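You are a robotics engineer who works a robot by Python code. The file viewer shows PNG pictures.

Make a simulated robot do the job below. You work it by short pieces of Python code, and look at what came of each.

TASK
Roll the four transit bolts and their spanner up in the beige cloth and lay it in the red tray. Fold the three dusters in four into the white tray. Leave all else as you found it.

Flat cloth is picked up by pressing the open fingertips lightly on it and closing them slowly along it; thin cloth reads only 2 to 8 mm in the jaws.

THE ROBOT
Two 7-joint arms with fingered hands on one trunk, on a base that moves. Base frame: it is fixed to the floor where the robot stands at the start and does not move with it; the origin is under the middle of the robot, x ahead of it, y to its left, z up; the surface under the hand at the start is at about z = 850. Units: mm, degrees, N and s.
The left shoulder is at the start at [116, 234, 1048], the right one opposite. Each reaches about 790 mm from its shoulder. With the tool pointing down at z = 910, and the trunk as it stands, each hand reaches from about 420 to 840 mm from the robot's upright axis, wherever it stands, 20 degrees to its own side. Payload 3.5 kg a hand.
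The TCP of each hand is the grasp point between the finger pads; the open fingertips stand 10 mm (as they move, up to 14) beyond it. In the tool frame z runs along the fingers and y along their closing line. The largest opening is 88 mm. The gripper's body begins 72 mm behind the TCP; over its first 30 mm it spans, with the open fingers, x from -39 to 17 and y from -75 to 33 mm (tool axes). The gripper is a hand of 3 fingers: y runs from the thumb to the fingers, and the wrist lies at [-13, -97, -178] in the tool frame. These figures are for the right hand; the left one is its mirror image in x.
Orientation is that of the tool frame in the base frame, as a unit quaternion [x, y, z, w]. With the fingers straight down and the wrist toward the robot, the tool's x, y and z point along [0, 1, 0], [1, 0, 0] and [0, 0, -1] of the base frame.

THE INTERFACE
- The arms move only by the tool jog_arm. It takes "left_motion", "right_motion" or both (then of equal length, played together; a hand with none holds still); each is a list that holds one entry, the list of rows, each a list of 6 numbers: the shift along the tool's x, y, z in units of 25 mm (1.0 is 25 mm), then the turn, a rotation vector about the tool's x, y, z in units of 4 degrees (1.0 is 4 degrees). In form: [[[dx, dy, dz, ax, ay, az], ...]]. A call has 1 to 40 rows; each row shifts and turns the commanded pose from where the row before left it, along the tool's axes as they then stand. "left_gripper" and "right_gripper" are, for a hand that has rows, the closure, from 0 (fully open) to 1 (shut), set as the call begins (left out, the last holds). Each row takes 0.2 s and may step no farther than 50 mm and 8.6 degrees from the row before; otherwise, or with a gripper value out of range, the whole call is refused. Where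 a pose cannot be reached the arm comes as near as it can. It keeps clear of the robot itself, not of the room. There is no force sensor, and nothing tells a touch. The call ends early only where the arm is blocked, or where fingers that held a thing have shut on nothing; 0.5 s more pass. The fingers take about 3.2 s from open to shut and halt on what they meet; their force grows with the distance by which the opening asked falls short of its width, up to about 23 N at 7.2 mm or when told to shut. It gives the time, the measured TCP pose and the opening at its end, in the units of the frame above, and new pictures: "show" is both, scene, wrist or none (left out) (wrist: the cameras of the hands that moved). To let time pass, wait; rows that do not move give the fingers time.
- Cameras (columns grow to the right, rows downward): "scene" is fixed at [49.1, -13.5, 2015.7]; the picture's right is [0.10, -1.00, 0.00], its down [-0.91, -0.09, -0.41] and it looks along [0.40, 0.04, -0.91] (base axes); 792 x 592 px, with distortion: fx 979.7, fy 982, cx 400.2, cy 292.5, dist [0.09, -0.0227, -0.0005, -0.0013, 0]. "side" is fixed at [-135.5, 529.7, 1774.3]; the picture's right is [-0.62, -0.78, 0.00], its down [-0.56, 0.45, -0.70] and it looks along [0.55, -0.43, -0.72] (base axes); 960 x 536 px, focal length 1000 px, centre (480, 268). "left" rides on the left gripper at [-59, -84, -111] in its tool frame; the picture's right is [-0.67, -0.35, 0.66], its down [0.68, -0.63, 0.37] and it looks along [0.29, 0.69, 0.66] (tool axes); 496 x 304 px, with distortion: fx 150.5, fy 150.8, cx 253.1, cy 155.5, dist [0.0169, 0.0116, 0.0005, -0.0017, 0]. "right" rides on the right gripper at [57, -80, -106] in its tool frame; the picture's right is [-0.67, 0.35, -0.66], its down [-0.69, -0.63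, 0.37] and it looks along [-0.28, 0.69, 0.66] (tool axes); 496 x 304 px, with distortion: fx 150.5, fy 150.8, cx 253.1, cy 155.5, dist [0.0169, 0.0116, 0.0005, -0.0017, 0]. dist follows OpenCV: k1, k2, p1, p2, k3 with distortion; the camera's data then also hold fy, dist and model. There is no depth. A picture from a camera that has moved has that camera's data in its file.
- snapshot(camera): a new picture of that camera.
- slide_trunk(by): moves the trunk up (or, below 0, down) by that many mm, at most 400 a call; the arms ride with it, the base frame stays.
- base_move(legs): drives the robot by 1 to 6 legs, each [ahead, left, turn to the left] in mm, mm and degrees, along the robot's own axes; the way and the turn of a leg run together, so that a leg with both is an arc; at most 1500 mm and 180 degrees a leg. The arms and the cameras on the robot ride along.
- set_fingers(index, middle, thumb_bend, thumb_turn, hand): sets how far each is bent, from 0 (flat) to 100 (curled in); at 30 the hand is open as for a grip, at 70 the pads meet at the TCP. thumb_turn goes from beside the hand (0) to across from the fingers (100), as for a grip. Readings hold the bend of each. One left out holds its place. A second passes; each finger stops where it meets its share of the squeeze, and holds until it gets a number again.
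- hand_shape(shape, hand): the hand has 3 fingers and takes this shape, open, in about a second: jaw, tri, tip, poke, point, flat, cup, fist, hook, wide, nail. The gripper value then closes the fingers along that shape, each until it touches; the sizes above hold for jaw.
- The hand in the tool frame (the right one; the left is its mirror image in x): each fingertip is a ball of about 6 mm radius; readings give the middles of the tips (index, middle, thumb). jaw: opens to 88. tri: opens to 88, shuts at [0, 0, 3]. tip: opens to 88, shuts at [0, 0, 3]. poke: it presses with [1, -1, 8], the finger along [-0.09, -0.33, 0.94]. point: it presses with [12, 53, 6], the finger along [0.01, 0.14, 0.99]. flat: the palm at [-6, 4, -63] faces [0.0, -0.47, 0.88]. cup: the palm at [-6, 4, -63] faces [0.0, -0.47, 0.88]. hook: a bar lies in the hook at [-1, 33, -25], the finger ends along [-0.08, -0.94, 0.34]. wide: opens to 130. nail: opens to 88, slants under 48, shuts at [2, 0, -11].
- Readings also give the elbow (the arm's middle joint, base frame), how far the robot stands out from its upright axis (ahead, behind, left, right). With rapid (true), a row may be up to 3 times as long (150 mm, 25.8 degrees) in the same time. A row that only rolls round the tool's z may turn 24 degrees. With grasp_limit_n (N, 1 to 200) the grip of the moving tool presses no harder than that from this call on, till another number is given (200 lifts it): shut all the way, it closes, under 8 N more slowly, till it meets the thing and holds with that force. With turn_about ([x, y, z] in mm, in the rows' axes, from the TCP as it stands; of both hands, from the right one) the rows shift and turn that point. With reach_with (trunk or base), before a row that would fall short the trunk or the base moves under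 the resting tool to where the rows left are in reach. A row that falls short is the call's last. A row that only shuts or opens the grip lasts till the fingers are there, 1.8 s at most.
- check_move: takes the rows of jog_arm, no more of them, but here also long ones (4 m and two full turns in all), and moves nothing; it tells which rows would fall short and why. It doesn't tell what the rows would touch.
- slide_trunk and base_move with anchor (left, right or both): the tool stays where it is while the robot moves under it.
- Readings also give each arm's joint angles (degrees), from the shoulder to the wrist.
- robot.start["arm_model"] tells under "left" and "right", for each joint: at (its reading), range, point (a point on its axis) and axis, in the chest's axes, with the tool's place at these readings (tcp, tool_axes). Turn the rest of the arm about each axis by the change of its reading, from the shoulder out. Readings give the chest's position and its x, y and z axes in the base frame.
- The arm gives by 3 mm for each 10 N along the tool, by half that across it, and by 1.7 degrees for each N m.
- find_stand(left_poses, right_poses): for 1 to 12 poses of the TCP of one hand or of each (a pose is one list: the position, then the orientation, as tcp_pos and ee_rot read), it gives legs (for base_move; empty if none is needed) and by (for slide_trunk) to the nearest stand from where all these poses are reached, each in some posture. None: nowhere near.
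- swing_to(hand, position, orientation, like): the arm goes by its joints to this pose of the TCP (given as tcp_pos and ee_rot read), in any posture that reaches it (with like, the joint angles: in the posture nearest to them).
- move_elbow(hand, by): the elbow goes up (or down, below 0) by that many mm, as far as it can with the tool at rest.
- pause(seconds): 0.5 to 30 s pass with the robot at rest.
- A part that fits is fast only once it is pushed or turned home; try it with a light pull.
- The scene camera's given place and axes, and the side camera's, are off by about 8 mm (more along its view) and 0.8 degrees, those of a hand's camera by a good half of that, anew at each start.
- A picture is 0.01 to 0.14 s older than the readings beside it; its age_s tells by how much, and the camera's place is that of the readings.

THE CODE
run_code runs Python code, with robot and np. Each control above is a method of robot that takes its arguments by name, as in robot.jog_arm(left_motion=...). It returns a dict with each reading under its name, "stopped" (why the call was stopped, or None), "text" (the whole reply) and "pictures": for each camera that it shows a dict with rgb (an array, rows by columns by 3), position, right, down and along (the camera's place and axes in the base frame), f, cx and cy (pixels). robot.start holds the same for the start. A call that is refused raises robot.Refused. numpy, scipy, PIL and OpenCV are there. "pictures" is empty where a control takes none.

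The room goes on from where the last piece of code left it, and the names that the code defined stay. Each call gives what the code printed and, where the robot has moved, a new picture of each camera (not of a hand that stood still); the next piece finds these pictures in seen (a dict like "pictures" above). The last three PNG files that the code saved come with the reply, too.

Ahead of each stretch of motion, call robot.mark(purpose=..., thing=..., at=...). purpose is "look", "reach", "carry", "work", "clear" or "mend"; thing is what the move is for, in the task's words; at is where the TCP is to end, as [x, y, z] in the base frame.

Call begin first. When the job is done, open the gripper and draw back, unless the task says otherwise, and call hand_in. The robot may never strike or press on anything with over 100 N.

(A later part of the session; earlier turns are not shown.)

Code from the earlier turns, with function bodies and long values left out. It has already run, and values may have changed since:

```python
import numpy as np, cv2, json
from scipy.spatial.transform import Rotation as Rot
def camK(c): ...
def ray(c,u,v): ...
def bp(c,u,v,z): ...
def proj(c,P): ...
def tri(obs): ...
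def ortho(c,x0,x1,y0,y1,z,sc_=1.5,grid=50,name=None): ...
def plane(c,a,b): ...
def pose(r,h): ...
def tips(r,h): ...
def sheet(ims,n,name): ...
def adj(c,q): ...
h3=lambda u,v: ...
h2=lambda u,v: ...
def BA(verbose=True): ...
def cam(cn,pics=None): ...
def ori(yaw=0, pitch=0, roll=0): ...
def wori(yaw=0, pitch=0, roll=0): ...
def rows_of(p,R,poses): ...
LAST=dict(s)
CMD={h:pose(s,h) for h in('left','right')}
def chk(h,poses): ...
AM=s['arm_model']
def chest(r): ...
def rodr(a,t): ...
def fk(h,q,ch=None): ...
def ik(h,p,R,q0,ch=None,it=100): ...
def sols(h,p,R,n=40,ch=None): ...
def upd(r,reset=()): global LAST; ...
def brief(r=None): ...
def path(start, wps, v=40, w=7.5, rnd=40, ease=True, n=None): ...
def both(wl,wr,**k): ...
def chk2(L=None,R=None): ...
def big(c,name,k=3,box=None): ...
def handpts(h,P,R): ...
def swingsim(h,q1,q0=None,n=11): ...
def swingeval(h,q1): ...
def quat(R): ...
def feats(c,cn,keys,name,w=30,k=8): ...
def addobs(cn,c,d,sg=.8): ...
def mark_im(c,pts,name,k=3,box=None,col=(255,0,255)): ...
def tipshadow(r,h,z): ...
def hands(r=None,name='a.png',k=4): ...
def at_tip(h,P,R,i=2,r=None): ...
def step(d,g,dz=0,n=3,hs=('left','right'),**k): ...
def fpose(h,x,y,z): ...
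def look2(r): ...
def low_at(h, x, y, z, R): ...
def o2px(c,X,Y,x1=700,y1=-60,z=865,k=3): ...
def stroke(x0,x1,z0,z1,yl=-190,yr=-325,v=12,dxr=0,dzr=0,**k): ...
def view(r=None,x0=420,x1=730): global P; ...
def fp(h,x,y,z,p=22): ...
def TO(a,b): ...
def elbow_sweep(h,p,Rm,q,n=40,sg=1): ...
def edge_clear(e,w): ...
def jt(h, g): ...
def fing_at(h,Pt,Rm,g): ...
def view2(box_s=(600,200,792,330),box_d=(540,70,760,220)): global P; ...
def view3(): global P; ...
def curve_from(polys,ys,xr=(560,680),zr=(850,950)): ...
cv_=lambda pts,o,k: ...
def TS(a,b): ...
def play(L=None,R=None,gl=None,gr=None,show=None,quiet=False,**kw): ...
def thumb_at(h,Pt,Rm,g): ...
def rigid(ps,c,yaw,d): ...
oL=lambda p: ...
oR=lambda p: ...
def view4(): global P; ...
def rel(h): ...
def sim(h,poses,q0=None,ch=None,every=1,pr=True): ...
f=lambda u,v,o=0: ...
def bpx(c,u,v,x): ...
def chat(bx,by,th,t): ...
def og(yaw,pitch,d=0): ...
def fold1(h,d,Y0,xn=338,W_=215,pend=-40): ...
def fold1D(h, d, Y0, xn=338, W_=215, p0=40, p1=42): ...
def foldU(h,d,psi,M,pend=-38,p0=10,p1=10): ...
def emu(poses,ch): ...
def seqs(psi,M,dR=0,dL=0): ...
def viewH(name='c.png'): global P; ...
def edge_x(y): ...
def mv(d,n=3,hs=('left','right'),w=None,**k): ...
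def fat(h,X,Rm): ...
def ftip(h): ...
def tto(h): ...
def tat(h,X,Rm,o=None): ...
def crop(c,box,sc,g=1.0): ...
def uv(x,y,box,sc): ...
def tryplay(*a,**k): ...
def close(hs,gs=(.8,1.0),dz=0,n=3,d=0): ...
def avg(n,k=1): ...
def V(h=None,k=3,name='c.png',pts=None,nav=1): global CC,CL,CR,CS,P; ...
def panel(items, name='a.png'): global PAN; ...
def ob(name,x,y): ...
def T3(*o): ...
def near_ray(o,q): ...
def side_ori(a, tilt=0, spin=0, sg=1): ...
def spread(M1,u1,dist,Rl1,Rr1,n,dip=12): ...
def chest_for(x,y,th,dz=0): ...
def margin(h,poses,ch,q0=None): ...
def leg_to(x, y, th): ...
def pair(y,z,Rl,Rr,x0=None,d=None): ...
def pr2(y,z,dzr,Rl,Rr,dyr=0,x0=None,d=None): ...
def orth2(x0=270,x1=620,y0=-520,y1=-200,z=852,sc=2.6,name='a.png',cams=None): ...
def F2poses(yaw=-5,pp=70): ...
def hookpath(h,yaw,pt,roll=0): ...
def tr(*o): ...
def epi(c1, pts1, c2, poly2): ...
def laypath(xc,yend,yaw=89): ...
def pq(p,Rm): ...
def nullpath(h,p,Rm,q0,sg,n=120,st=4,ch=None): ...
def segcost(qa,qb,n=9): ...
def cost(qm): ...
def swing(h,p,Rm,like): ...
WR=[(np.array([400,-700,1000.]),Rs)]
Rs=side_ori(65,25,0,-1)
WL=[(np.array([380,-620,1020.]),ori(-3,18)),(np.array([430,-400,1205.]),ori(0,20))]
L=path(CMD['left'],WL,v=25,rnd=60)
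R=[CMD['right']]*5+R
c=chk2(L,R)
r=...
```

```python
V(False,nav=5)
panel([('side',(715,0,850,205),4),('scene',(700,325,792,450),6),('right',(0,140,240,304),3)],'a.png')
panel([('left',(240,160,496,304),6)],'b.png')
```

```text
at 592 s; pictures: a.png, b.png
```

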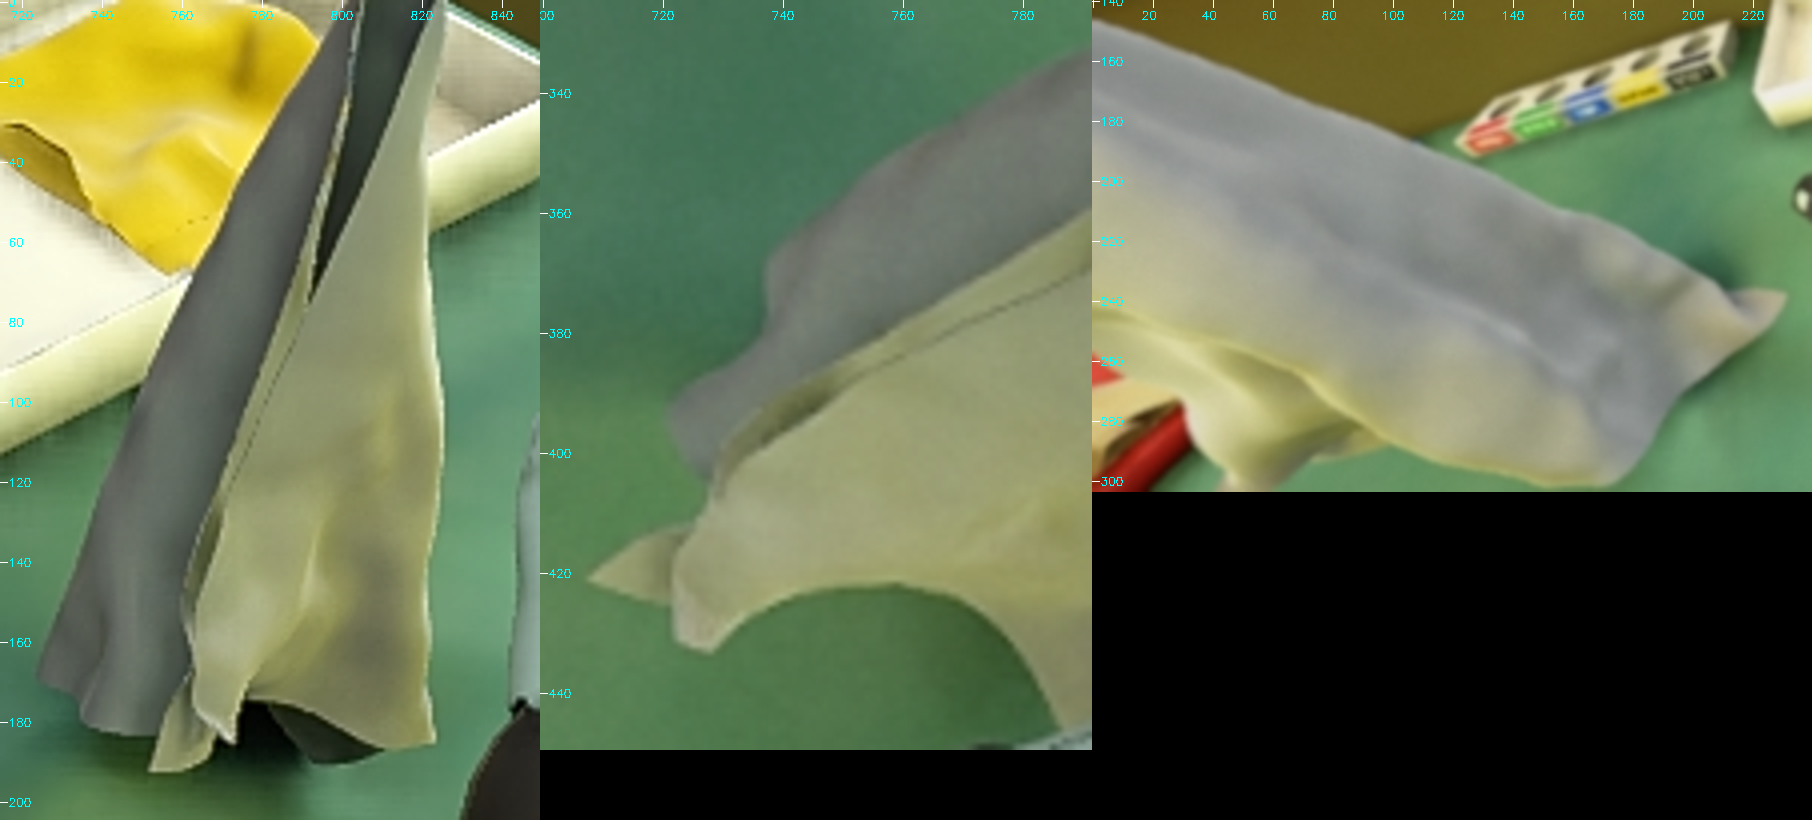

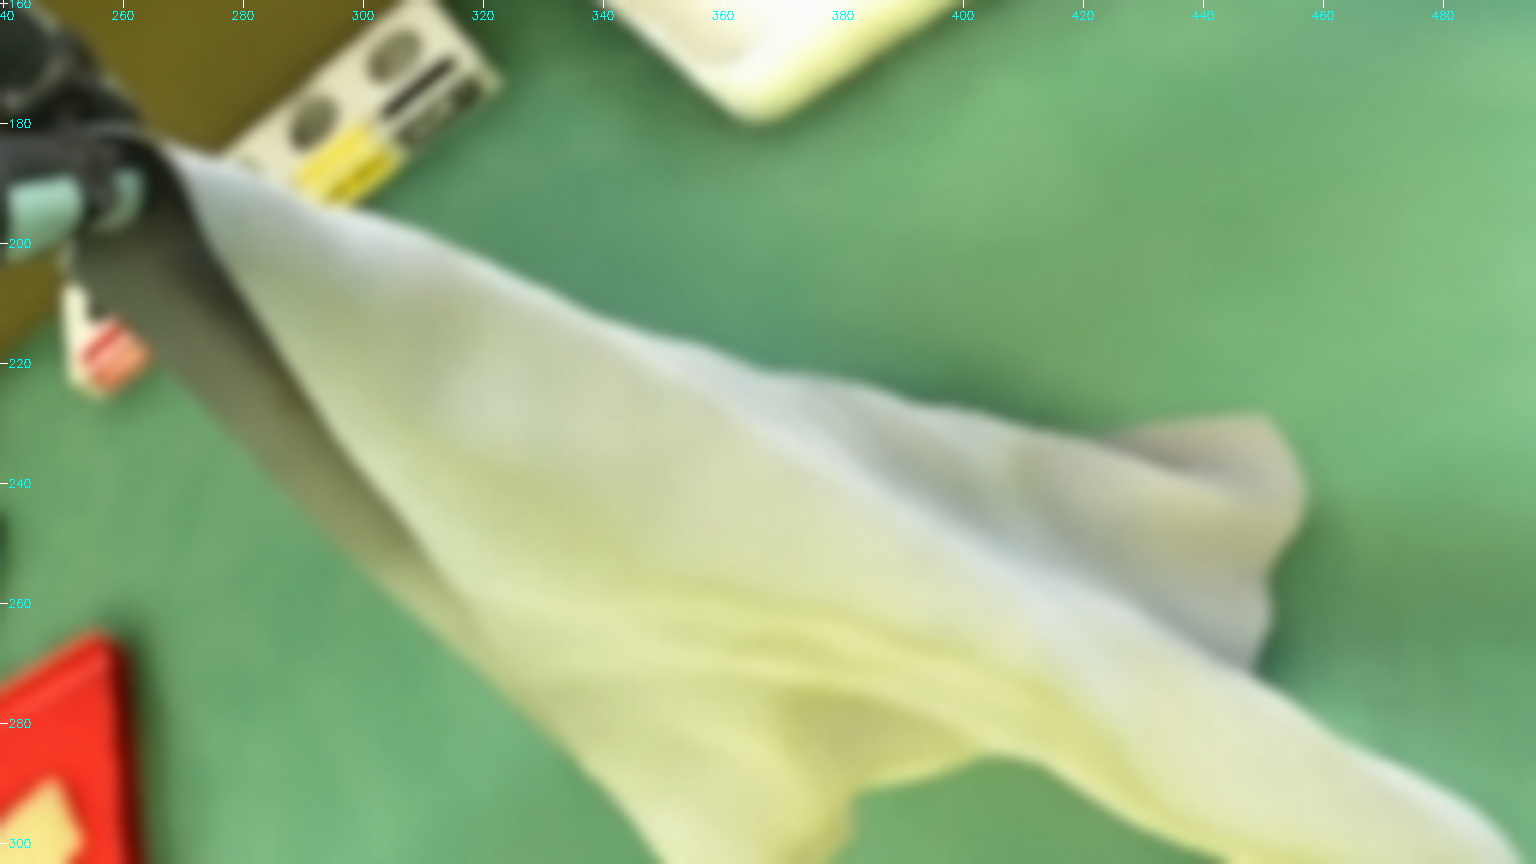

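```python
print('B'); B=tr(('side',773.5,185.5),('scene',728,433))
print('B2'); tr(('side',764,176),('scene',722,430))
print('C'); C=tr(('side',752,192),('scene',707.3,421))
print('C2'); tr(('side',767,187),('scene',721,425))
print('cross'); tr(('side',792,76),('scene',792,369))
print('left lobe'); tr(('side',735,180),('scene',720.5,395)); tr(('side',724,169),('scene',737,370))
print('right lobe'); tr(('side',823,185),('right',173,301))
print('hem'); tr(('side',779,174),('scene',757,421.5))
print('tail'); print(bp(CR,231,238,853).round())
for yaw in (60,90,120,140):
    ps=path(CMD['left'],[(np.array([440,-380,1215.]),ori(yaw,5))])
    print(yaw,chk2(ps,None)); o=sim('left',ps,every=100)
```

```text
B
[ 380.1 -356.4  948.1] [0. 0.]
B2
[ 382.1 -342.2  967. ] [5.3 5.3]
C
[ 395.9 -337.9  936. ] [0.4 0.4]
C2
[ 387.7 -351.1  944.4] [2.1 2.1]
cross
[ 407.5 -376.2 1090.2] [0.1 0.1]
left lobe
[ 436.7 -359.7  916.1] [2.2 2.2]
[ 476.7 -387.6  894.5] [1.6 1.6]
right lobe
[ 373.7 -467.7  894. ] [0.2 0.2]
hem
[ 399.7 -393.6  935. ] [0.8 0.8]
tail
[ 456. -521.  853.]
60 every row is in reach
  l [ 431 -399 1206] e 0.000 [ 114   37  -32   82   91 -126   88] el [ 175 -222 1138] wr [ 280 -395 1342]
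  l [ 440 -380 1215] e 0.001 [ 141   14  -58   16  103 -146  123] el [ 146 -390 1227] wr [ 373 -471 1384]
90 left hand would fall short: row 11, 12, 13 (row 11: the arm is stretched; short by 2.0 mm and 7.0 degrees; no clear posture reaches the last pose from here; it does with the base 100.0 mm ahead and 0.0 to the left and the trunk moved by 150.0; with reach_with the robot looks for a place from which the rows are in reach)
  l [ 430 -399 1205] e 0.000 [ 113   37  -32   83   91 -126   88] el [ 175 -221 1137] wr [ 279 -395 1341]
  l [ 440 -380 1215] e 0.193 [ 145    8 -104    6  160 -164  160] el [ 145 -419 1213] wr [ 378 -486 1368]
120 left hand would fall short: row 11, 12, 13, 14, 15, 16, 17 (row 11: the arm would meet the robot's body; short by 1.0 mm and 4.0 degrees; no clear posture reaches the last pose from here; it does with the base 200.0 mm ahead and 0.0 to the left and the trunk moved by 150.0; with reach_with the robot looks for a place from which the rows are in reach)
  l [ 430 -399 1205] e 0.000 [ 113   37  -33   83   91 -126   88] el [ 175 -221 1137] wr [ 279 -396 1340]
  l [ 440 -380 1215] e 0.481 [ 142    6 -110    2  164 -164  172] el [ 154 -422 1196] wr [ 390 -478 1349]
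140 left hand would fall short: row 11, 12, 13, 14, 15, 16, 17, 18, 19 (row 11: the arm would meet the robot's body; short by 1.0 mm and 5.0 degrees; no clear posture reaches the last pose from here; it does with the base 200.0 mm ahead and 0.0 to the left and the trunk moved by 150.0; with reach_with the robot looks for a place from which the rows are in reach)
  l [ 430 -399 1205] e 0.000 [ 113   37  -33   83   91 -126   89] el [ 175 -221 1137] wr [ 278 -396 1340]
  l [ 440 -380 1215] e 0.793 [ 140    5 -112    2  164 -164  172] el [ 159 -424 1183] wr [ 400 -483 1328]
at 592 s; pictures: scene, side
```

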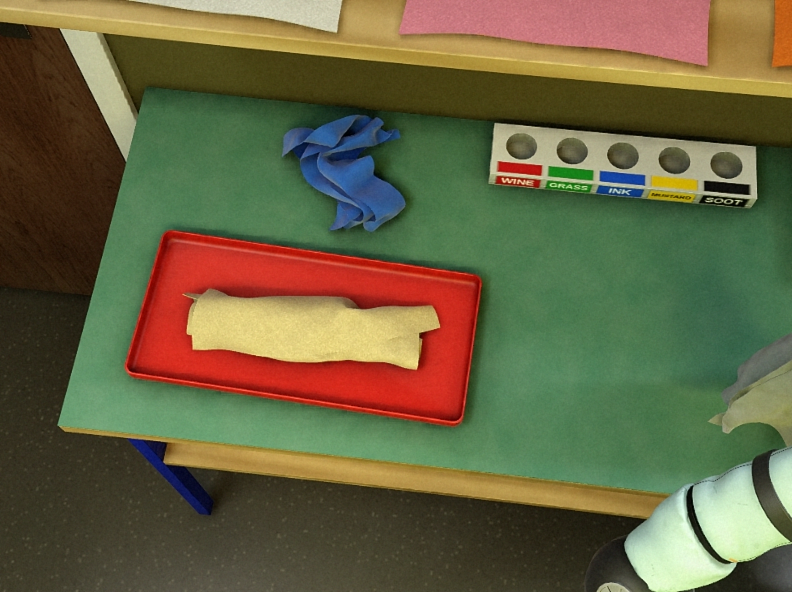

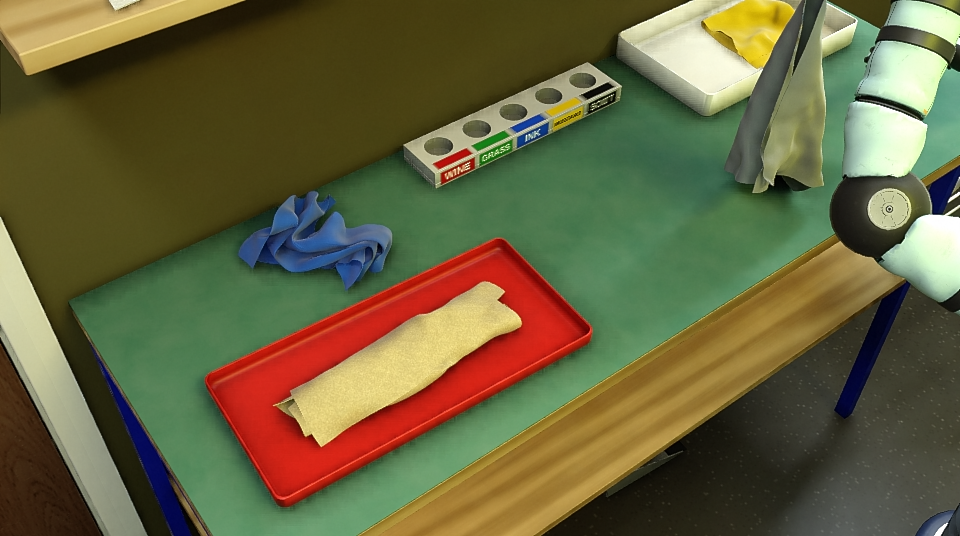

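```python
for pos in [(420,-330,1225),(400,-280,1225),(380,-330,1225)]:
  for yaw,pt,rl in [(70,10,0),(85,10,0),(85,0,-20),(100,0,-30),(80,-15,0)]:
    Rl=Rot.from_euler('z',yaw,degrees=True).as_matrix()@ori(0,pt,rl)
    ps=path(CMD['left'],[(np.array(pos,float),Rl)])
    o=sim('left',ps,pr=False); 
    Bp=np.array(pos)+Rot.from_euler('z',yaw,degrees=True).apply([-49,43,-257])
    hd=-62+yaw+10
    pr_=path(CMD['right'],[(Bp,side_ori(hd,20,0,-1))]); o2=sim('right',pr_,pr=False)
    print(pos,yaw,pt,rl,margin('left',ps,None),o[-1][0].round(),'| R',hd,margin('right',pr_,None),o2[-1][0].round())
```

```text
(420, -330, 1225) 70 10 0 (7, np.float64(0.0)) [ 144.   27.  -85.   35.  136. -157.  147.] | R 18 (0, np.float64(0.232)) [  63.  -23.  -30.   81.  -26. -128.  172.]
(420, -330, 1225) 85 10 0 (0, np.float64(0.055)) [ 144.   13.  -91.   10.  138. -164.  150.] | R 33 (2, np.float64(0.001)) [  62.  -15.  -37.   96.   -8. -126.  170.]
(420, -330, 1225) 85 0 -20 (3, np.float64(0.0)) [ 147.   37.  -91.   51.  141. -144.  169.] | R 33 (2, np.float64(0.001)) [  62.  -15.  -37.   96.   -8. -126.  170.]
(420, -330, 1225) 100 0 -30 (1, np.float64(0.001)) [ 161.   30. -128.   54.  153. -121.  171.] | R 48 (3, np.float64(0.001)) [  65.    3.  -41.  108.   13. -121.  169.]
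(420, -330, 1225) 80 -15 0 (1, np.float64(0.139)) [ 144.   19.  -90.    3.  159. -163.  147.] | R 28 (1, np.float64(0.001)) [  61.  -21.  -34.   90.  -17. -125.  171.]
(400, -280, 1225) 70 10 0 (8, np.float64(0.0)) [ 144.   40.  -89.   52.  141. -156.  151.] | R 18 (0, np.float64(0.496)) [  67.  -23.  -29.   73.  -26. -128.  172.]
(400, -280, 1225) 85 10 0 (6, np.float64(0.0)) [ 148.   28. -111.   33.  157. -158.  154.] | R 33 (0, np.float64(0.014)) [  65.  -23.  -36.   84.  -15. -123.  172.]
(400, -280, 1225) 85 0 -20 (3, np.float64(0.0)) [ 147.   48.  -92.   62.  140. -143.  169.] | R 33 (0, np.float64(0.014)) [  65.  -23.  -36.   84.  -15. -123.  172.]
(400, -280, 1225) 100 0 -30 (1, np.float64(0.001)) [ 163.   40. -128.   65.  147. -118.  171.] | R 48 (2, np.float64(0.001)) [  67.   -6.  -42.   99.    7. -119.  170.]
(400, -280, 1225) 80 -15 0 (0, np.float64(0.042)) [ 144.   26.  -95.    8.  164. -164.  146.] | R 28 (0, np.float64(0.177)) [  65.  -23.  -34.   80.  -19. -124.  172.]
(380, -330, 1225) 70 10 0 (9, np.float64(0.0)) [ 151.   37.  -98.   56.  152. -155.  157.] | R 18 (0, np.float64(0.306)) [  58.  -23.  -36.   87.  -26. -133.  172.]
(380, -330, 1225) 85 10 0 (0, np.float64(0.076)) [ 156.   26. -122.   42.  164. -151.  156.] | R 33 (2, np.float64(0.001)) [  58.  -18.  -41.  100.  -11. -130.  170.]
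(380, -330, 1225) 85 0 -20 (2, np.float64(0.0)) [ 157.   43. -106.   66.  149. -135.  170.] | R 33 (2, np.float64(0.001)) [  58.  -18.  -41.  100.  -11. -130.  170.]
(380, -330, 1225) 100 0 -30 (0, np.float64(0.017)) [ 170.   33. -135.   68.  156. -115.  172.] | R 48 (2, np.float64(0.001)) [  61.   -2.  -43.  112.   11. -127.  170.]
(380, -330, 1225) 80 -15 0 (0, np.float64(0.189)) [ 147.   34.  -95.   35.  164. -161.  161.] | R 28 (0, np.float64(0.014)) [  57.  -23.  -39.   95.  -18. -131.  172.]
at 592 s; pictures: none, as the robot has not moved
```

```python
bx,by,bh=LAST['robot x, y, heading']; Rb=Rot.from_euler('z',bh,degrees=True)
res=[]
for dz in (0,120):
  ch=chest_for(bx,by,bh,dz)
  for fx,fy in [(620,60),(620,0),(660,0),(620,-60),(660,-60),(580,-60),(660,60)]:
    pos=np.array([bx,by,1220.])+Rb.apply([fx,fy,0])
    for yaw,pt in [(45,20),(55,20),(65,20),(55,40)]:
        ps=path(CMD['left'],[(pos,ori(yaw,pt))],v=60,w=15); ml=margin('left',ps,ch)
        if ml[1]>.01: continue
        Bp=pos+Rot.from_euler('z',yaw,degrees=True).apply([-49,43,-257])
        for mis in (15,):
          for tilt in (20,40):
            pr_=path(CMD['right'],[(Bp,side_ori(yaw-62+mis,tilt,0,-1))],v=60,w=15); o=sim('right',pr_,ch=ch,pr=False)
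            lo,hi=np.array(AM['right']['range']).T; q=o[-1][0]; m=np.minimum(q-lo,hi-q)
            res.append((min(ml[0],m[:6].min()),dz,fx,fy,yaw,pt,mis,tilt,ml[0],round(o[-1][1],3),q.round().astype(int).tolist()))
res.sort(key=lambda a:-(a[0]-1000*(a[9]>.01)))
for a in res[:25]: print(a)
```

```text
(9, 0, 620, -60, 55, 40, 15, 20, 9, np.float64(0.0), [53, -14, -28, 105, -22, -136, 170])
(np.float64(8.995933250926624), 120, 660, 0, 65, 20, 15, 40, 9, np.float64(0.0), [53, -14, -25, 88, -7, -131, 169])
(np.float64(7.136898534674193), 120, 660, 0, 65, 20, 15, 20, 9, np.float64(0.001), [42, -16, -28, 89, -38, -104, 170])
(np.float64(6.6775656095399185), 120, 660, -60, 55, 40, 15, 40, 17, np.float64(0.0), [51, -16, -18, 89, -15, -132, 170])
(np.float64(5.237155898931146), 120, 620, -60, 55, 20, 15, 40, 9, np.float64(0.0), [45, -18, -23, 97, -16, -136, 170])
(5, 0, 580, -60, 55, 40, 15, 20, 5, np.float64(0.0), [48, -15, -33, 112, -24, -141, 171])
(5, 120, 620, 0, 65, 20, 15, 20, 5, np.float64(0.0), [36, -16, -34, 97, -39, -108, 170])
(5, 120, 620, 0, 65, 20, 15, 40, 5, np.float64(0.0), [47, -16, -30, 96, -9, -135, 170])
(np.float64(3.8948388846832387), 120, 620, -60, 55, 20, 15, 20, 9, np.float64(0.001), [33, -19, -27, 97, -47, -108, 170])
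(np.float64(3.4663317097971635), 120, 660, -60, 55, 40, 15, 20, 17, np.float64(0.001), [40, -20, -21, 89, -47, -104, 170])
(np.float64(3.2450759134319647), 0, 620, -60, 55, 40, 15, 40, 9, np.float64(0.001), [62, -20, -16, 101, -1, -159, 172])
(3, 120, 580, -60, 55, 20, 15, 20, 3, np.float64(0.0), [26, -19, -34, 104, -48, -111, 170])
(3, 120, 580, -60, 55, 20, 15, 40, 3, np.float64(0.0), [38, -19, -29, 105, -18, -140, 170])
(2, 120, 620, -60, 55, 40, 15, 20, 2, np.float64(0.001), [33, -19, -27, 97, -47, -108, 170])
(2, 120, 620, -60, 55, 40, 15, 40, 2, np.float64(0.0), [45, -18, -23, 97, -16, -136, 170])
(2, 120, 580, -60, 65, 20, 15, 20, 2, np.float64(0.0), [29, -5, -39, 114, -30, -115, 169])
(2, 120, 580, -60, 65, 20, 15, 40, 2, np.float64(0.0), [38, -8, -33, 114, -2, -144, 169])
(np.float64(0.0), 0, 620, 60, 65, 20, 15, 20, 6, np.float64(0.005), [58, -23, -31, 91, -25, -129, 172])
(np.float64(0.0), 0, 580, -60, 55, 40, 15, 40, 5, np.float64(0.002), [57, -23, -21, 108, -4, -164, 172])
(0, 120, 580, -60, 55, 40, 15, 20, 0, np.float64(0.0), [26, -19, -34, 104, -48, -111, 170])
(0, 120, 580, -60, 55, 40, 15, 40, 0, np.float64(0.0), [38, -19, -29, 105, -18, -140, 170])
(np.float64(0.0), 0, 620, 60, 45, 20, 15, 20, 10, np.float64(0.571), [64, -23, -19, 75, -40, -134, 172])
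(np.float64(0.0), 0, 620, 60, 45, 20, 15, 40, 10, np.float64(0.756), [75, -23, -3, 73, -25, -150, 172])
(np.float64(0.0), 0, 620, 60, 55, 20, 15, 20, 7, np.float64(0.291), [60, -23, -26, 83, -33, -131, 172])
(np.float64(0.0), 0, 620, 60, 55, 20, 15, 40, 7, np.float64(0.44), [71, -23, -14, 80, -13, -150, 172])
at 592 s; pictures: none, as the robot has not moved
```

```python
res=[]
lo,hi=np.array(AM['right']['range']).T
for fx,fy in [(620,60),(620,120),(650,60),(650,120),(650,0),(620,0)]:
    pos=np.array([bx,by,1222.])+Rb.apply([fx,fy,0])
    for yaw,pt in [(30,20),(42,20),(55,20)]:
        ps=path(CMD['left'],[(pos,ori(yaw,pt))],v=60,w=15); ml=margin('left',ps,None)
        if ml[1]>.01: continue
        Bp=pos+Rot.from_euler('z',yaw,degrees=True).apply([-49,43,-245])
        for mis in (0,20):
            tilt=22; Rs=side_ori(yaw-62+mis,tilt,0,1)
            pr_=path(CMD['right'],[(Bp+[-40,-110,10],ori(30,35)),(Bp-50*Rs[:,2],Rs),(Bp+20*Rs[:,2],Rs)],v=40,w=12); o=sim('right',pr_,pr=False)
            m=min(np.minimum(a[0]-lo,hi-a[0]).min() for a in o[4:])
            res.append((round(min(ml[0],m)),fx,fy,yaw,mis,ml[0],round(max(a[1] for a in o),3),o[-1][0].round().astype(int).tolist(),Bp.round().tolist()))
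res.sort(key=lambda a:-(a[0]-1000*(a[6]>.01)))
for a in res[:20]: print(a)
```

```text
(13, 650, 120, 30, 20, 26, np.float64(0.0), [119, 18, -88, 88, 53, -88, 50], [384.0, -308.0, 977.0])
(12, 650, 120, 30, 0, 26, np.float64(0.0), [120, 6, -86, 72, 67, -110, 61], [384.0, -308.0, 977.0])
(11, 650, 120, 42, 0, 16, np.float64(0.0), [118, 16, -87, 86, 59, -99, 56], [383.0, -322.0, 977.0])
(11, 650, 120, 42, 20, 16, np.float64(0.0), [118, 27, -89, 97, 44, -73, 43], [383.0, -322.0, 977.0])
(9, 620, 120, 30, 0, 19, np.float64(0.0), [119, 6, -85, 78, 71, -118, 67], [355.0, -314.0, 977.0])
(9, 620, 120, 30, 20, 19, np.float64(0.0), [119, 18, -87, 94, 56, -95, 54], [355.0, -314.0, 977.0])
(9, 650, 60, 30, 0, 27, np.float64(0.0), [116, 18, -85, 88, 67, -115, 65], [397.0, -367.0, 977.0])
(9, 650, 60, 30, 20, 27, np.float64(0.0), [115, 29, -86, 100, 51, -91, 50], [397.0, -367.0, 977.0])
(9, 650, 120, 55, 0, 9, np.float64(0.0), [117, 26, -88, 97, 49, -84, 47], [385.0, -336.0, 977.0])
(9, 650, 120, 55, 20, 9, np.float64(0.0), [116, 35, -91, 102, 34, -54, 34], [385.0, -336.0, 977.0])
(8, 650, 60, 42, 20, 20, np.float64(0.0), [112, 37, -86, 107, 42, -74, 40], [396.0, -380.0, 977.0])
(7, 620, 120, 42, 0, 11, np.float64(0.0), [118, 16, -85, 92, 62, -107, 61], [354.0, -328.0, 977.0])
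(7, 620, 120, 42, 20, 11, np.float64(0.0), [118, 27, -88, 103, 46, -81, 47], [354.0, -328.0, 977.0])
(7, 650, 60, 42, 0, 20, np.float64(0.0), [114, 27, -85, 100, 57, -103, 57], [396.0, -380.0, 977.0])
(7, 650, 60, 55, 0, 14, np.float64(0.0), [112, 36, -85, 108, 46, -85, 45], [398.0, -395.0, 977.0])
(7, 650, 60, 55, 20, 14, np.float64(0.0), [110, 46, -86, 111, 33, -53, 28], [398.0, -395.0, 977.0])
(6, 620, 120, 55, 0, 8, np.float64(0.0), [117, 26, -87, 103, 51, -91, 52], [356.0, -343.0, 977.0])
(6, 620, 120, 55, 20, 8, np.float64(0.0), [116, 36, -90, 108, 36, -61, 38], [356.0, -343.0, 977.0])
(6, 650, 0, 30, 0, 33, np.float64(0.0), [112, 29, -84, 100, 66, -118, 66], [410.0, -426.0, 977.0])
(6, 650, 0, 30, 20, 33, np.float64(0.0), [109, 40, -83, 111, 48, -91, 47], [410.0, -426.0, 977.0])
at 592 s; pictures: none, as the robot has not moved
```

```python
robot.mark(purpose='reach',thing='grey duster, second corner',at=[395,-345,970])
pos=np.array([bx,by,1228.])+Rb.apply([650,100,0]); yaw=38
Bp=pos+Rot.from_euler('z',yaw,degrees=True).apply([-49,43,-245]); Rs=side_ori(-14,22,0,1); print(pos,Bp)
R=path(CMD['right'],[(np.array([365,-500,985.]),ori(25,30)),(Bp-65*Rs[:,2]+[0,-12,0],Rs)],v=30,w=7.5,rnd=60)
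L=path(CMD['left'],[(pos,ori(yaw,20))],n=12); L=L+[L[-1]]*(len(R)-len(L))
c=chk2(L,R); print(len(R),c); o=sim('right',R,every=4)
if 'every row' in c: r=tryplay(L,R,gr=.68)
V(None,nav=3)
```

```text
[ 452.5 -340.5 1228. ] [ 387.4 -336.8  983. ]
22 every row is in reach
  r [ 417 -604  994] e 0.000 [ 61  71 -33 136  51 -81 159] el [ 212 -989  992] wr [ 260 -714 1061]
  r [ 395 -561  991] e 0.000 [ 76  66 -46 136  56 -92 141] el [ 249 -947 1017] wr [ 244 -666 1076]
  r [ 374 -518  987] e 0.000 [  89   57  -56  133   62 -104  124] el [ 281 -887 1041] wr [ 224 -609 1088]
  r [ 357 -463  990] e 0.000 [ 101   44  -66  126   66 -114  107] el [ 300 -806 1071] wr [ 200 -538 1094]
  r [ 343 -400  999] e 0.000 [ 112   31  -74  115   67 -116   87] el [ 293 -723 1101] wr [ 175 -461 1094]
  r [ 330 -340 1007] e 0.000 [ 120   19  -80  102   66 -112   62] el [ 267 -656 1123] wr [ 152 -395 1087]
  r [ 329 -334 1007] e 0.000 [ 120   18  -80  101   66 -111   60] el [ 264 -650 1125] wr [ 150 -389 1086]
t 597.6 stopped None base [-162.1, -574.5, 12.1] chest [-107.3, -560.6, 1043.6]
  left [ 451.2 -340.  1228.4] err [-1.3  0.5  0.4] 0.3 w 0.0 q [125, 34, -46, 65, 92, -146, 116] el [167.0, -258.0, 1186.0]
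  right [ 328.  -335.2 1007.7] err [-0.9 -1.   0.4] 0.2 w 29.6 q [120, 19, -79, 103, 67, -114, 60] el [265.0, -651.0, 1123.0]
at 598 s; pictures: scene, right, left, side, c.png
```

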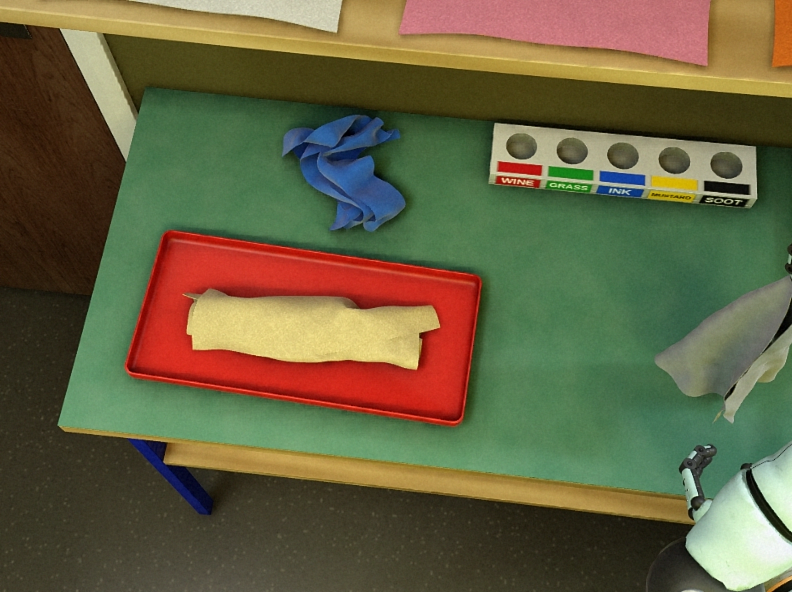

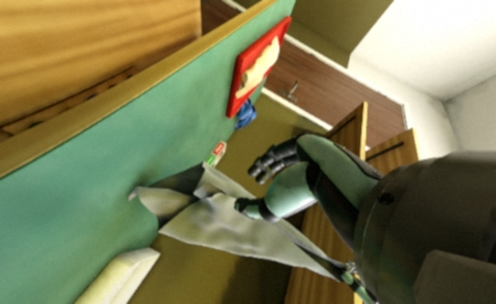

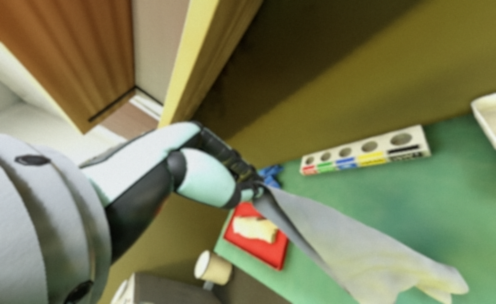

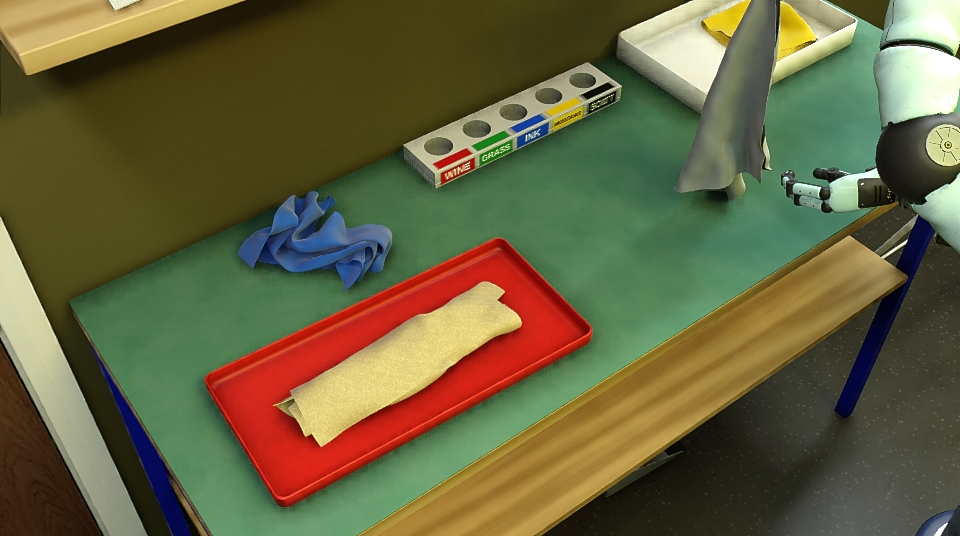

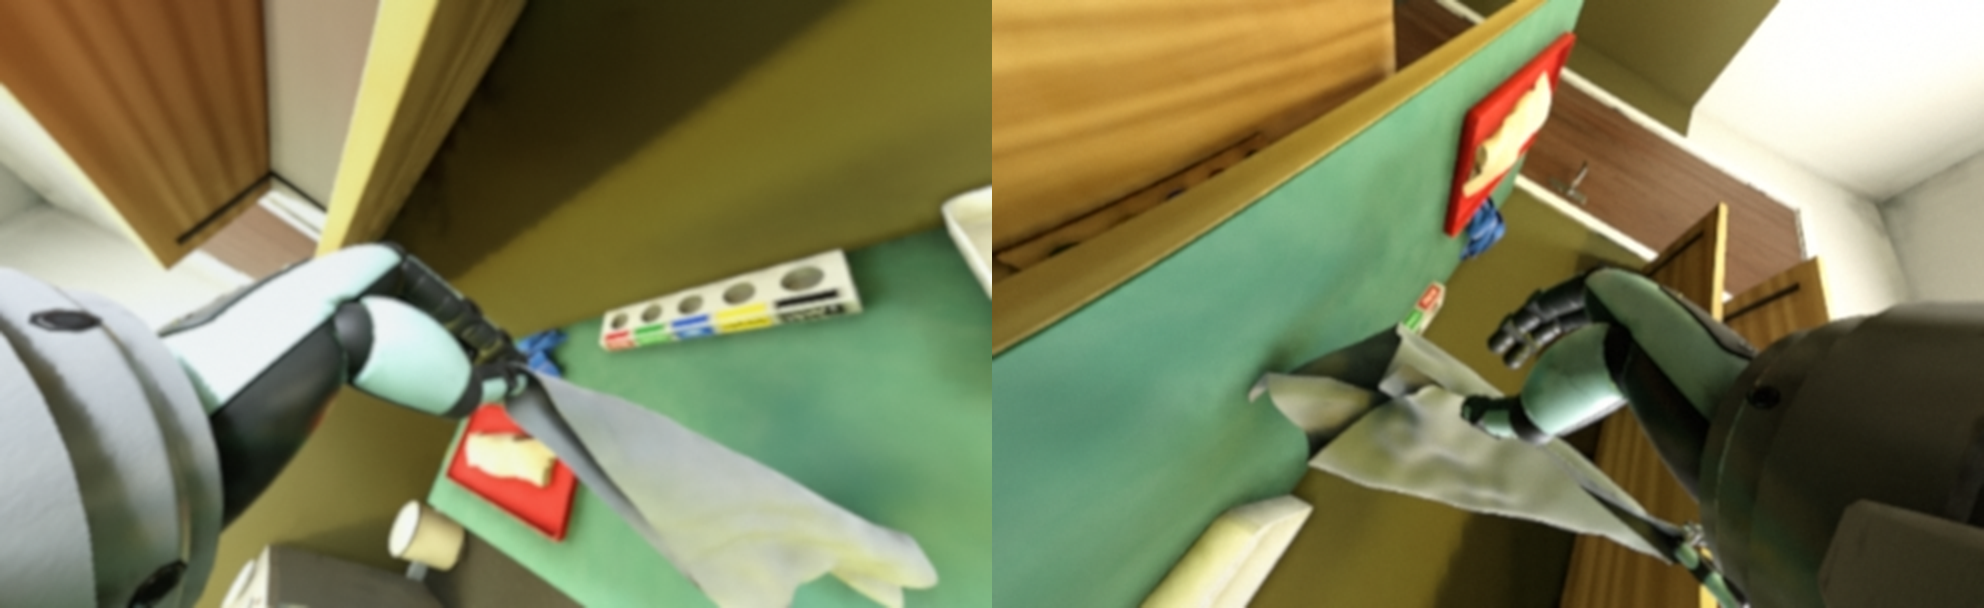

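```python
import time; time.sleep(2)
V(False,nav=5)
panel([('side',(730,90,800,200),7),('scene',(690,340,792,440),7),('right',(170,150,260,240),7)],'a.png')
```

```text
at 598 s; pictures: a.png
```

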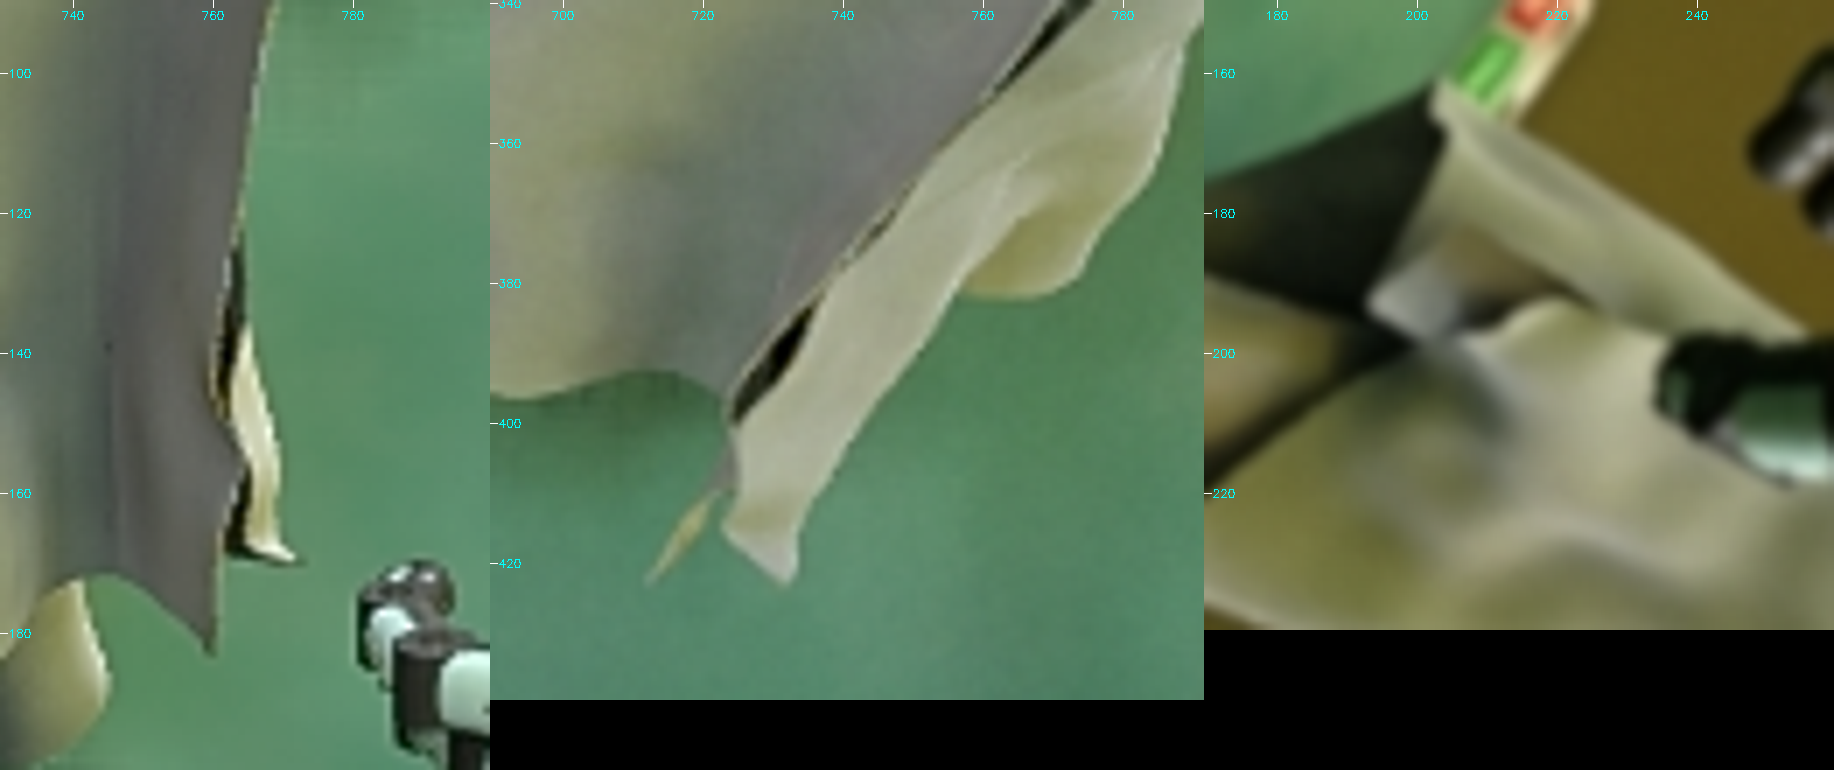

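```python
print('B tip'); B=tr(('side',772,169.5),('scene',732.5,423.5)); print(proj(CR,B))
print('B kink'); B2=tr(('side',762,167.5),('scene',723,414.5)); print(proj(CR,B2))
print('C tip'); C=tr(('side',760,183.5),('scene',712,423)); print(proj(CR,C))
print('B edge (side->scene)')
e1=epi(CS,[(765.5,160),(763,150),(763.5,143),(765,137)],CC,[(723,414.5),(725.5,408),(724.5,400),(732,391),(737.5,381),(748,369)])
print(proj(CR,np.array(e1)).round(1))
print('C edge')
e2=epi(CS,[(761,170),(764.5,156),(760,146),(761,135),(763,122)],CC,[(712,423),(722,409),(725,404),(723,398),(732,386),(745,371),(760,354)])
print(proj(CR,np.array(e2)).round(1))
print('C hem'); e3=epi(CS,[(752,175),(745,171.5)],CC,[(712,423),(723,398),(718,393),(712,392.5),(700,396)])
print('B hem right'); e4=epi(CR,[(197,202),(185,208),(172,218)],CC,[(732.5,423.5),(735,411),(748,392),(757,380),(768,382),(775,378)])
```

```text
B tip
[ 385.3 -353.8  971.6] [1.3 1.3]
[[210.  196.2]]
B kink
[ 393.3 -343.1  975.1] [1.2 1.2]
[[216.6 191.6]]
C tip
[ 387.4 -336.8  956.8] [0.2 0.2]
[[207.6 180.1]]
B edge (side->scene)
(765.5, 160) [ 432.3 -408.3  929.5] 32.7
(763, 150) [ 448.2 -422.   929.5] 34.1
(763.5, 143) [ 457.7 -434.2  929.5] 41.5
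(765, 137) [ 465.1 -445.9  929.5] 50.7
[[159.9 224. ]
 [155.6 234.2]
 [150.9 243.1]
 [145.9 251.8]]
C edge
(761, 170) [ 422.3 -387.6  929.5] 23.9
(764.5, 156) [ 438.6 -413.7  929.5] 33.8
(760, 146) [ 456.4 -425.4  929.5] 31.7
(761, 135) [ 471.4 -445.   929.5] 39.6
(763, 122) [ 488.9 -469.7  929.5] 58.0
[[169.2 208.7]
 [158.2 228.1]
 [155.4 236.6]
 [148.  250.6]
 [138.1 268.2]]
C hem
(752, 175) [ 422.9 -370.5  929.5] 11.3
(745, 171.5) [ 433.3 -368.7  929.5] 9.7
B hem right
(197, 202) [ 607.8 -344.2  929.5] 136.1
(185, 208) [ 517.2 -373.4  929.5] 59.9
(172, 218) [ 473.2 -396.9  929.5] 17.8
at 598 s; pictures: none, as the robot has not moved
```

```python
def epi(c1,pts1,c2,poly2,z0=900,z1=1100):
    from scipy.spatial import cKDTree
    poly=np.concatenate([np.linspace(poly2[i],poly2[i+1],40) for i in range(len(poly2)-1)]); t=cKDTree(poly)
    out=[]
    for u,v in pts1:
        Xs=np.array([bp(c1,u,v,z) for z in np.arange(z0,z1,.5)]); d,_=t.query(proj(c2,Xs)); i=d.argmin(); out.append(Xs[i]); print((u,v),Xs[i].round(1),round(d[i],1),'R px',proj(CR,Xs[i]).round(0))
    return out
print('B edge'); e1=epi(CS,[(765.5,160),(763,150),(763.5,143),(765,137)],CC,[(723,414.5),(725.5,408),(724.5,400),(732,391),(737.5,381),(748,369)])
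print('C edge'); e2=epi(CS,[(761,170),(764.5,156),(760,146),(761,135),(763,122)],CC,[(712,423),(722,409),(725,404),(723,398),(732,386),(745,371),(760,354)])
print('C hem'); e3=epi(CS,[(752,175),(745,171.5)],CC,[(712,423),(723,398),(718,393),(712,392.5),(700,396)])
print('B hem'); e4=epi(CC,[(734,412),(742,400),(750,389),(757,380),(768,382)],CR,[(210,196),(203,199),(197,202),(185,208),(172,218),(160,232)],880,1010)
```

```text
B edge
(765.5, 160) [ 390.7 -340.   991. ] 0.1 R px [[228. 195.]]
(763, 150) [ 395.5 -336.4 1005.5] 0.0 R px [[238. 198.]]
(763.5, 143) [ 395.  -332.7 1018.5] 0.1 R px [[247. 200.]]
(765, 137) [ 394.8 -332.3 1028. ] 0.1 R px [[253. 203.]]
C edge
(761, 170) [ 392.5 -338.8  974.5] 0.0 R px [[218. 189.]]
(764.5, 156) [ 390.5 -335.1 1000. ] 0.1 R px [[235. 195.]]
(760, 146) [ 399.  -333.4 1011. ] 0.1 R px [[242. 199.]]
(761, 135) [ 402.1 -334.4 1025.5] 0.2 R px [[250. 205.]]
(763, 122) [ 404.3 -335.  1043.5] 0.1 R px [[260. 211.]]
C hem
(752, 175) [ 408.3 -347.1  951.5] 0.1 R px [[200. 188.]]
(745, 171.5) [ 423.1 -352.8  944.5] 0.1 R px [[194. 192.]]
B hem
(734, 412) [ 399.7 -359.1  964. ] 0.0 R px [[203. 199.]]
(742, 400) [ 418.8 -372.9  951. ] 0.1 R px [[189. 206.]]
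(750, 389) [ 436.1 -385.9  941. ] 0.0 R px [[179. 213.]]
(757, 380) [ 450.  -396.7  934.5] 0.2 R px [[172. 218.]]
(768, 382) [ 449.1 -409.2  933.5] 0.2 R px [[165. 226.]]
at 598 s; pictures: none, as the robot has not moved
```

```python
gq=.68; Rs=side_ori(-14,12,0,1)
W=[fing_at('right',(362,-340,958),Rs,gq),fing_at('right',(387,-349,953),Rs,gq),fing_at('right',(410,-357,953),Rs,gq)]
ps=path(CMD['right'],W,v=13,rnd=12); c=chk2(None,ps); print(c)
r=tryplay(None,ps,quiet=True); print(tips(r,'right').round(1))
V(False,nav=3)
panel([('side',(730,120,810,230),7),('scene',(680,360,780,460),7),('right',(210,130,300,230),7)],'a.png')
```

```text
every row is in reach
[[ 405.9 -357.1  946.6]
 [ 409.5 -357.7  960.3]
 [ 398.  -396.4  951.8]]
at 600 s; pictures: scene, right, side, a.png
```

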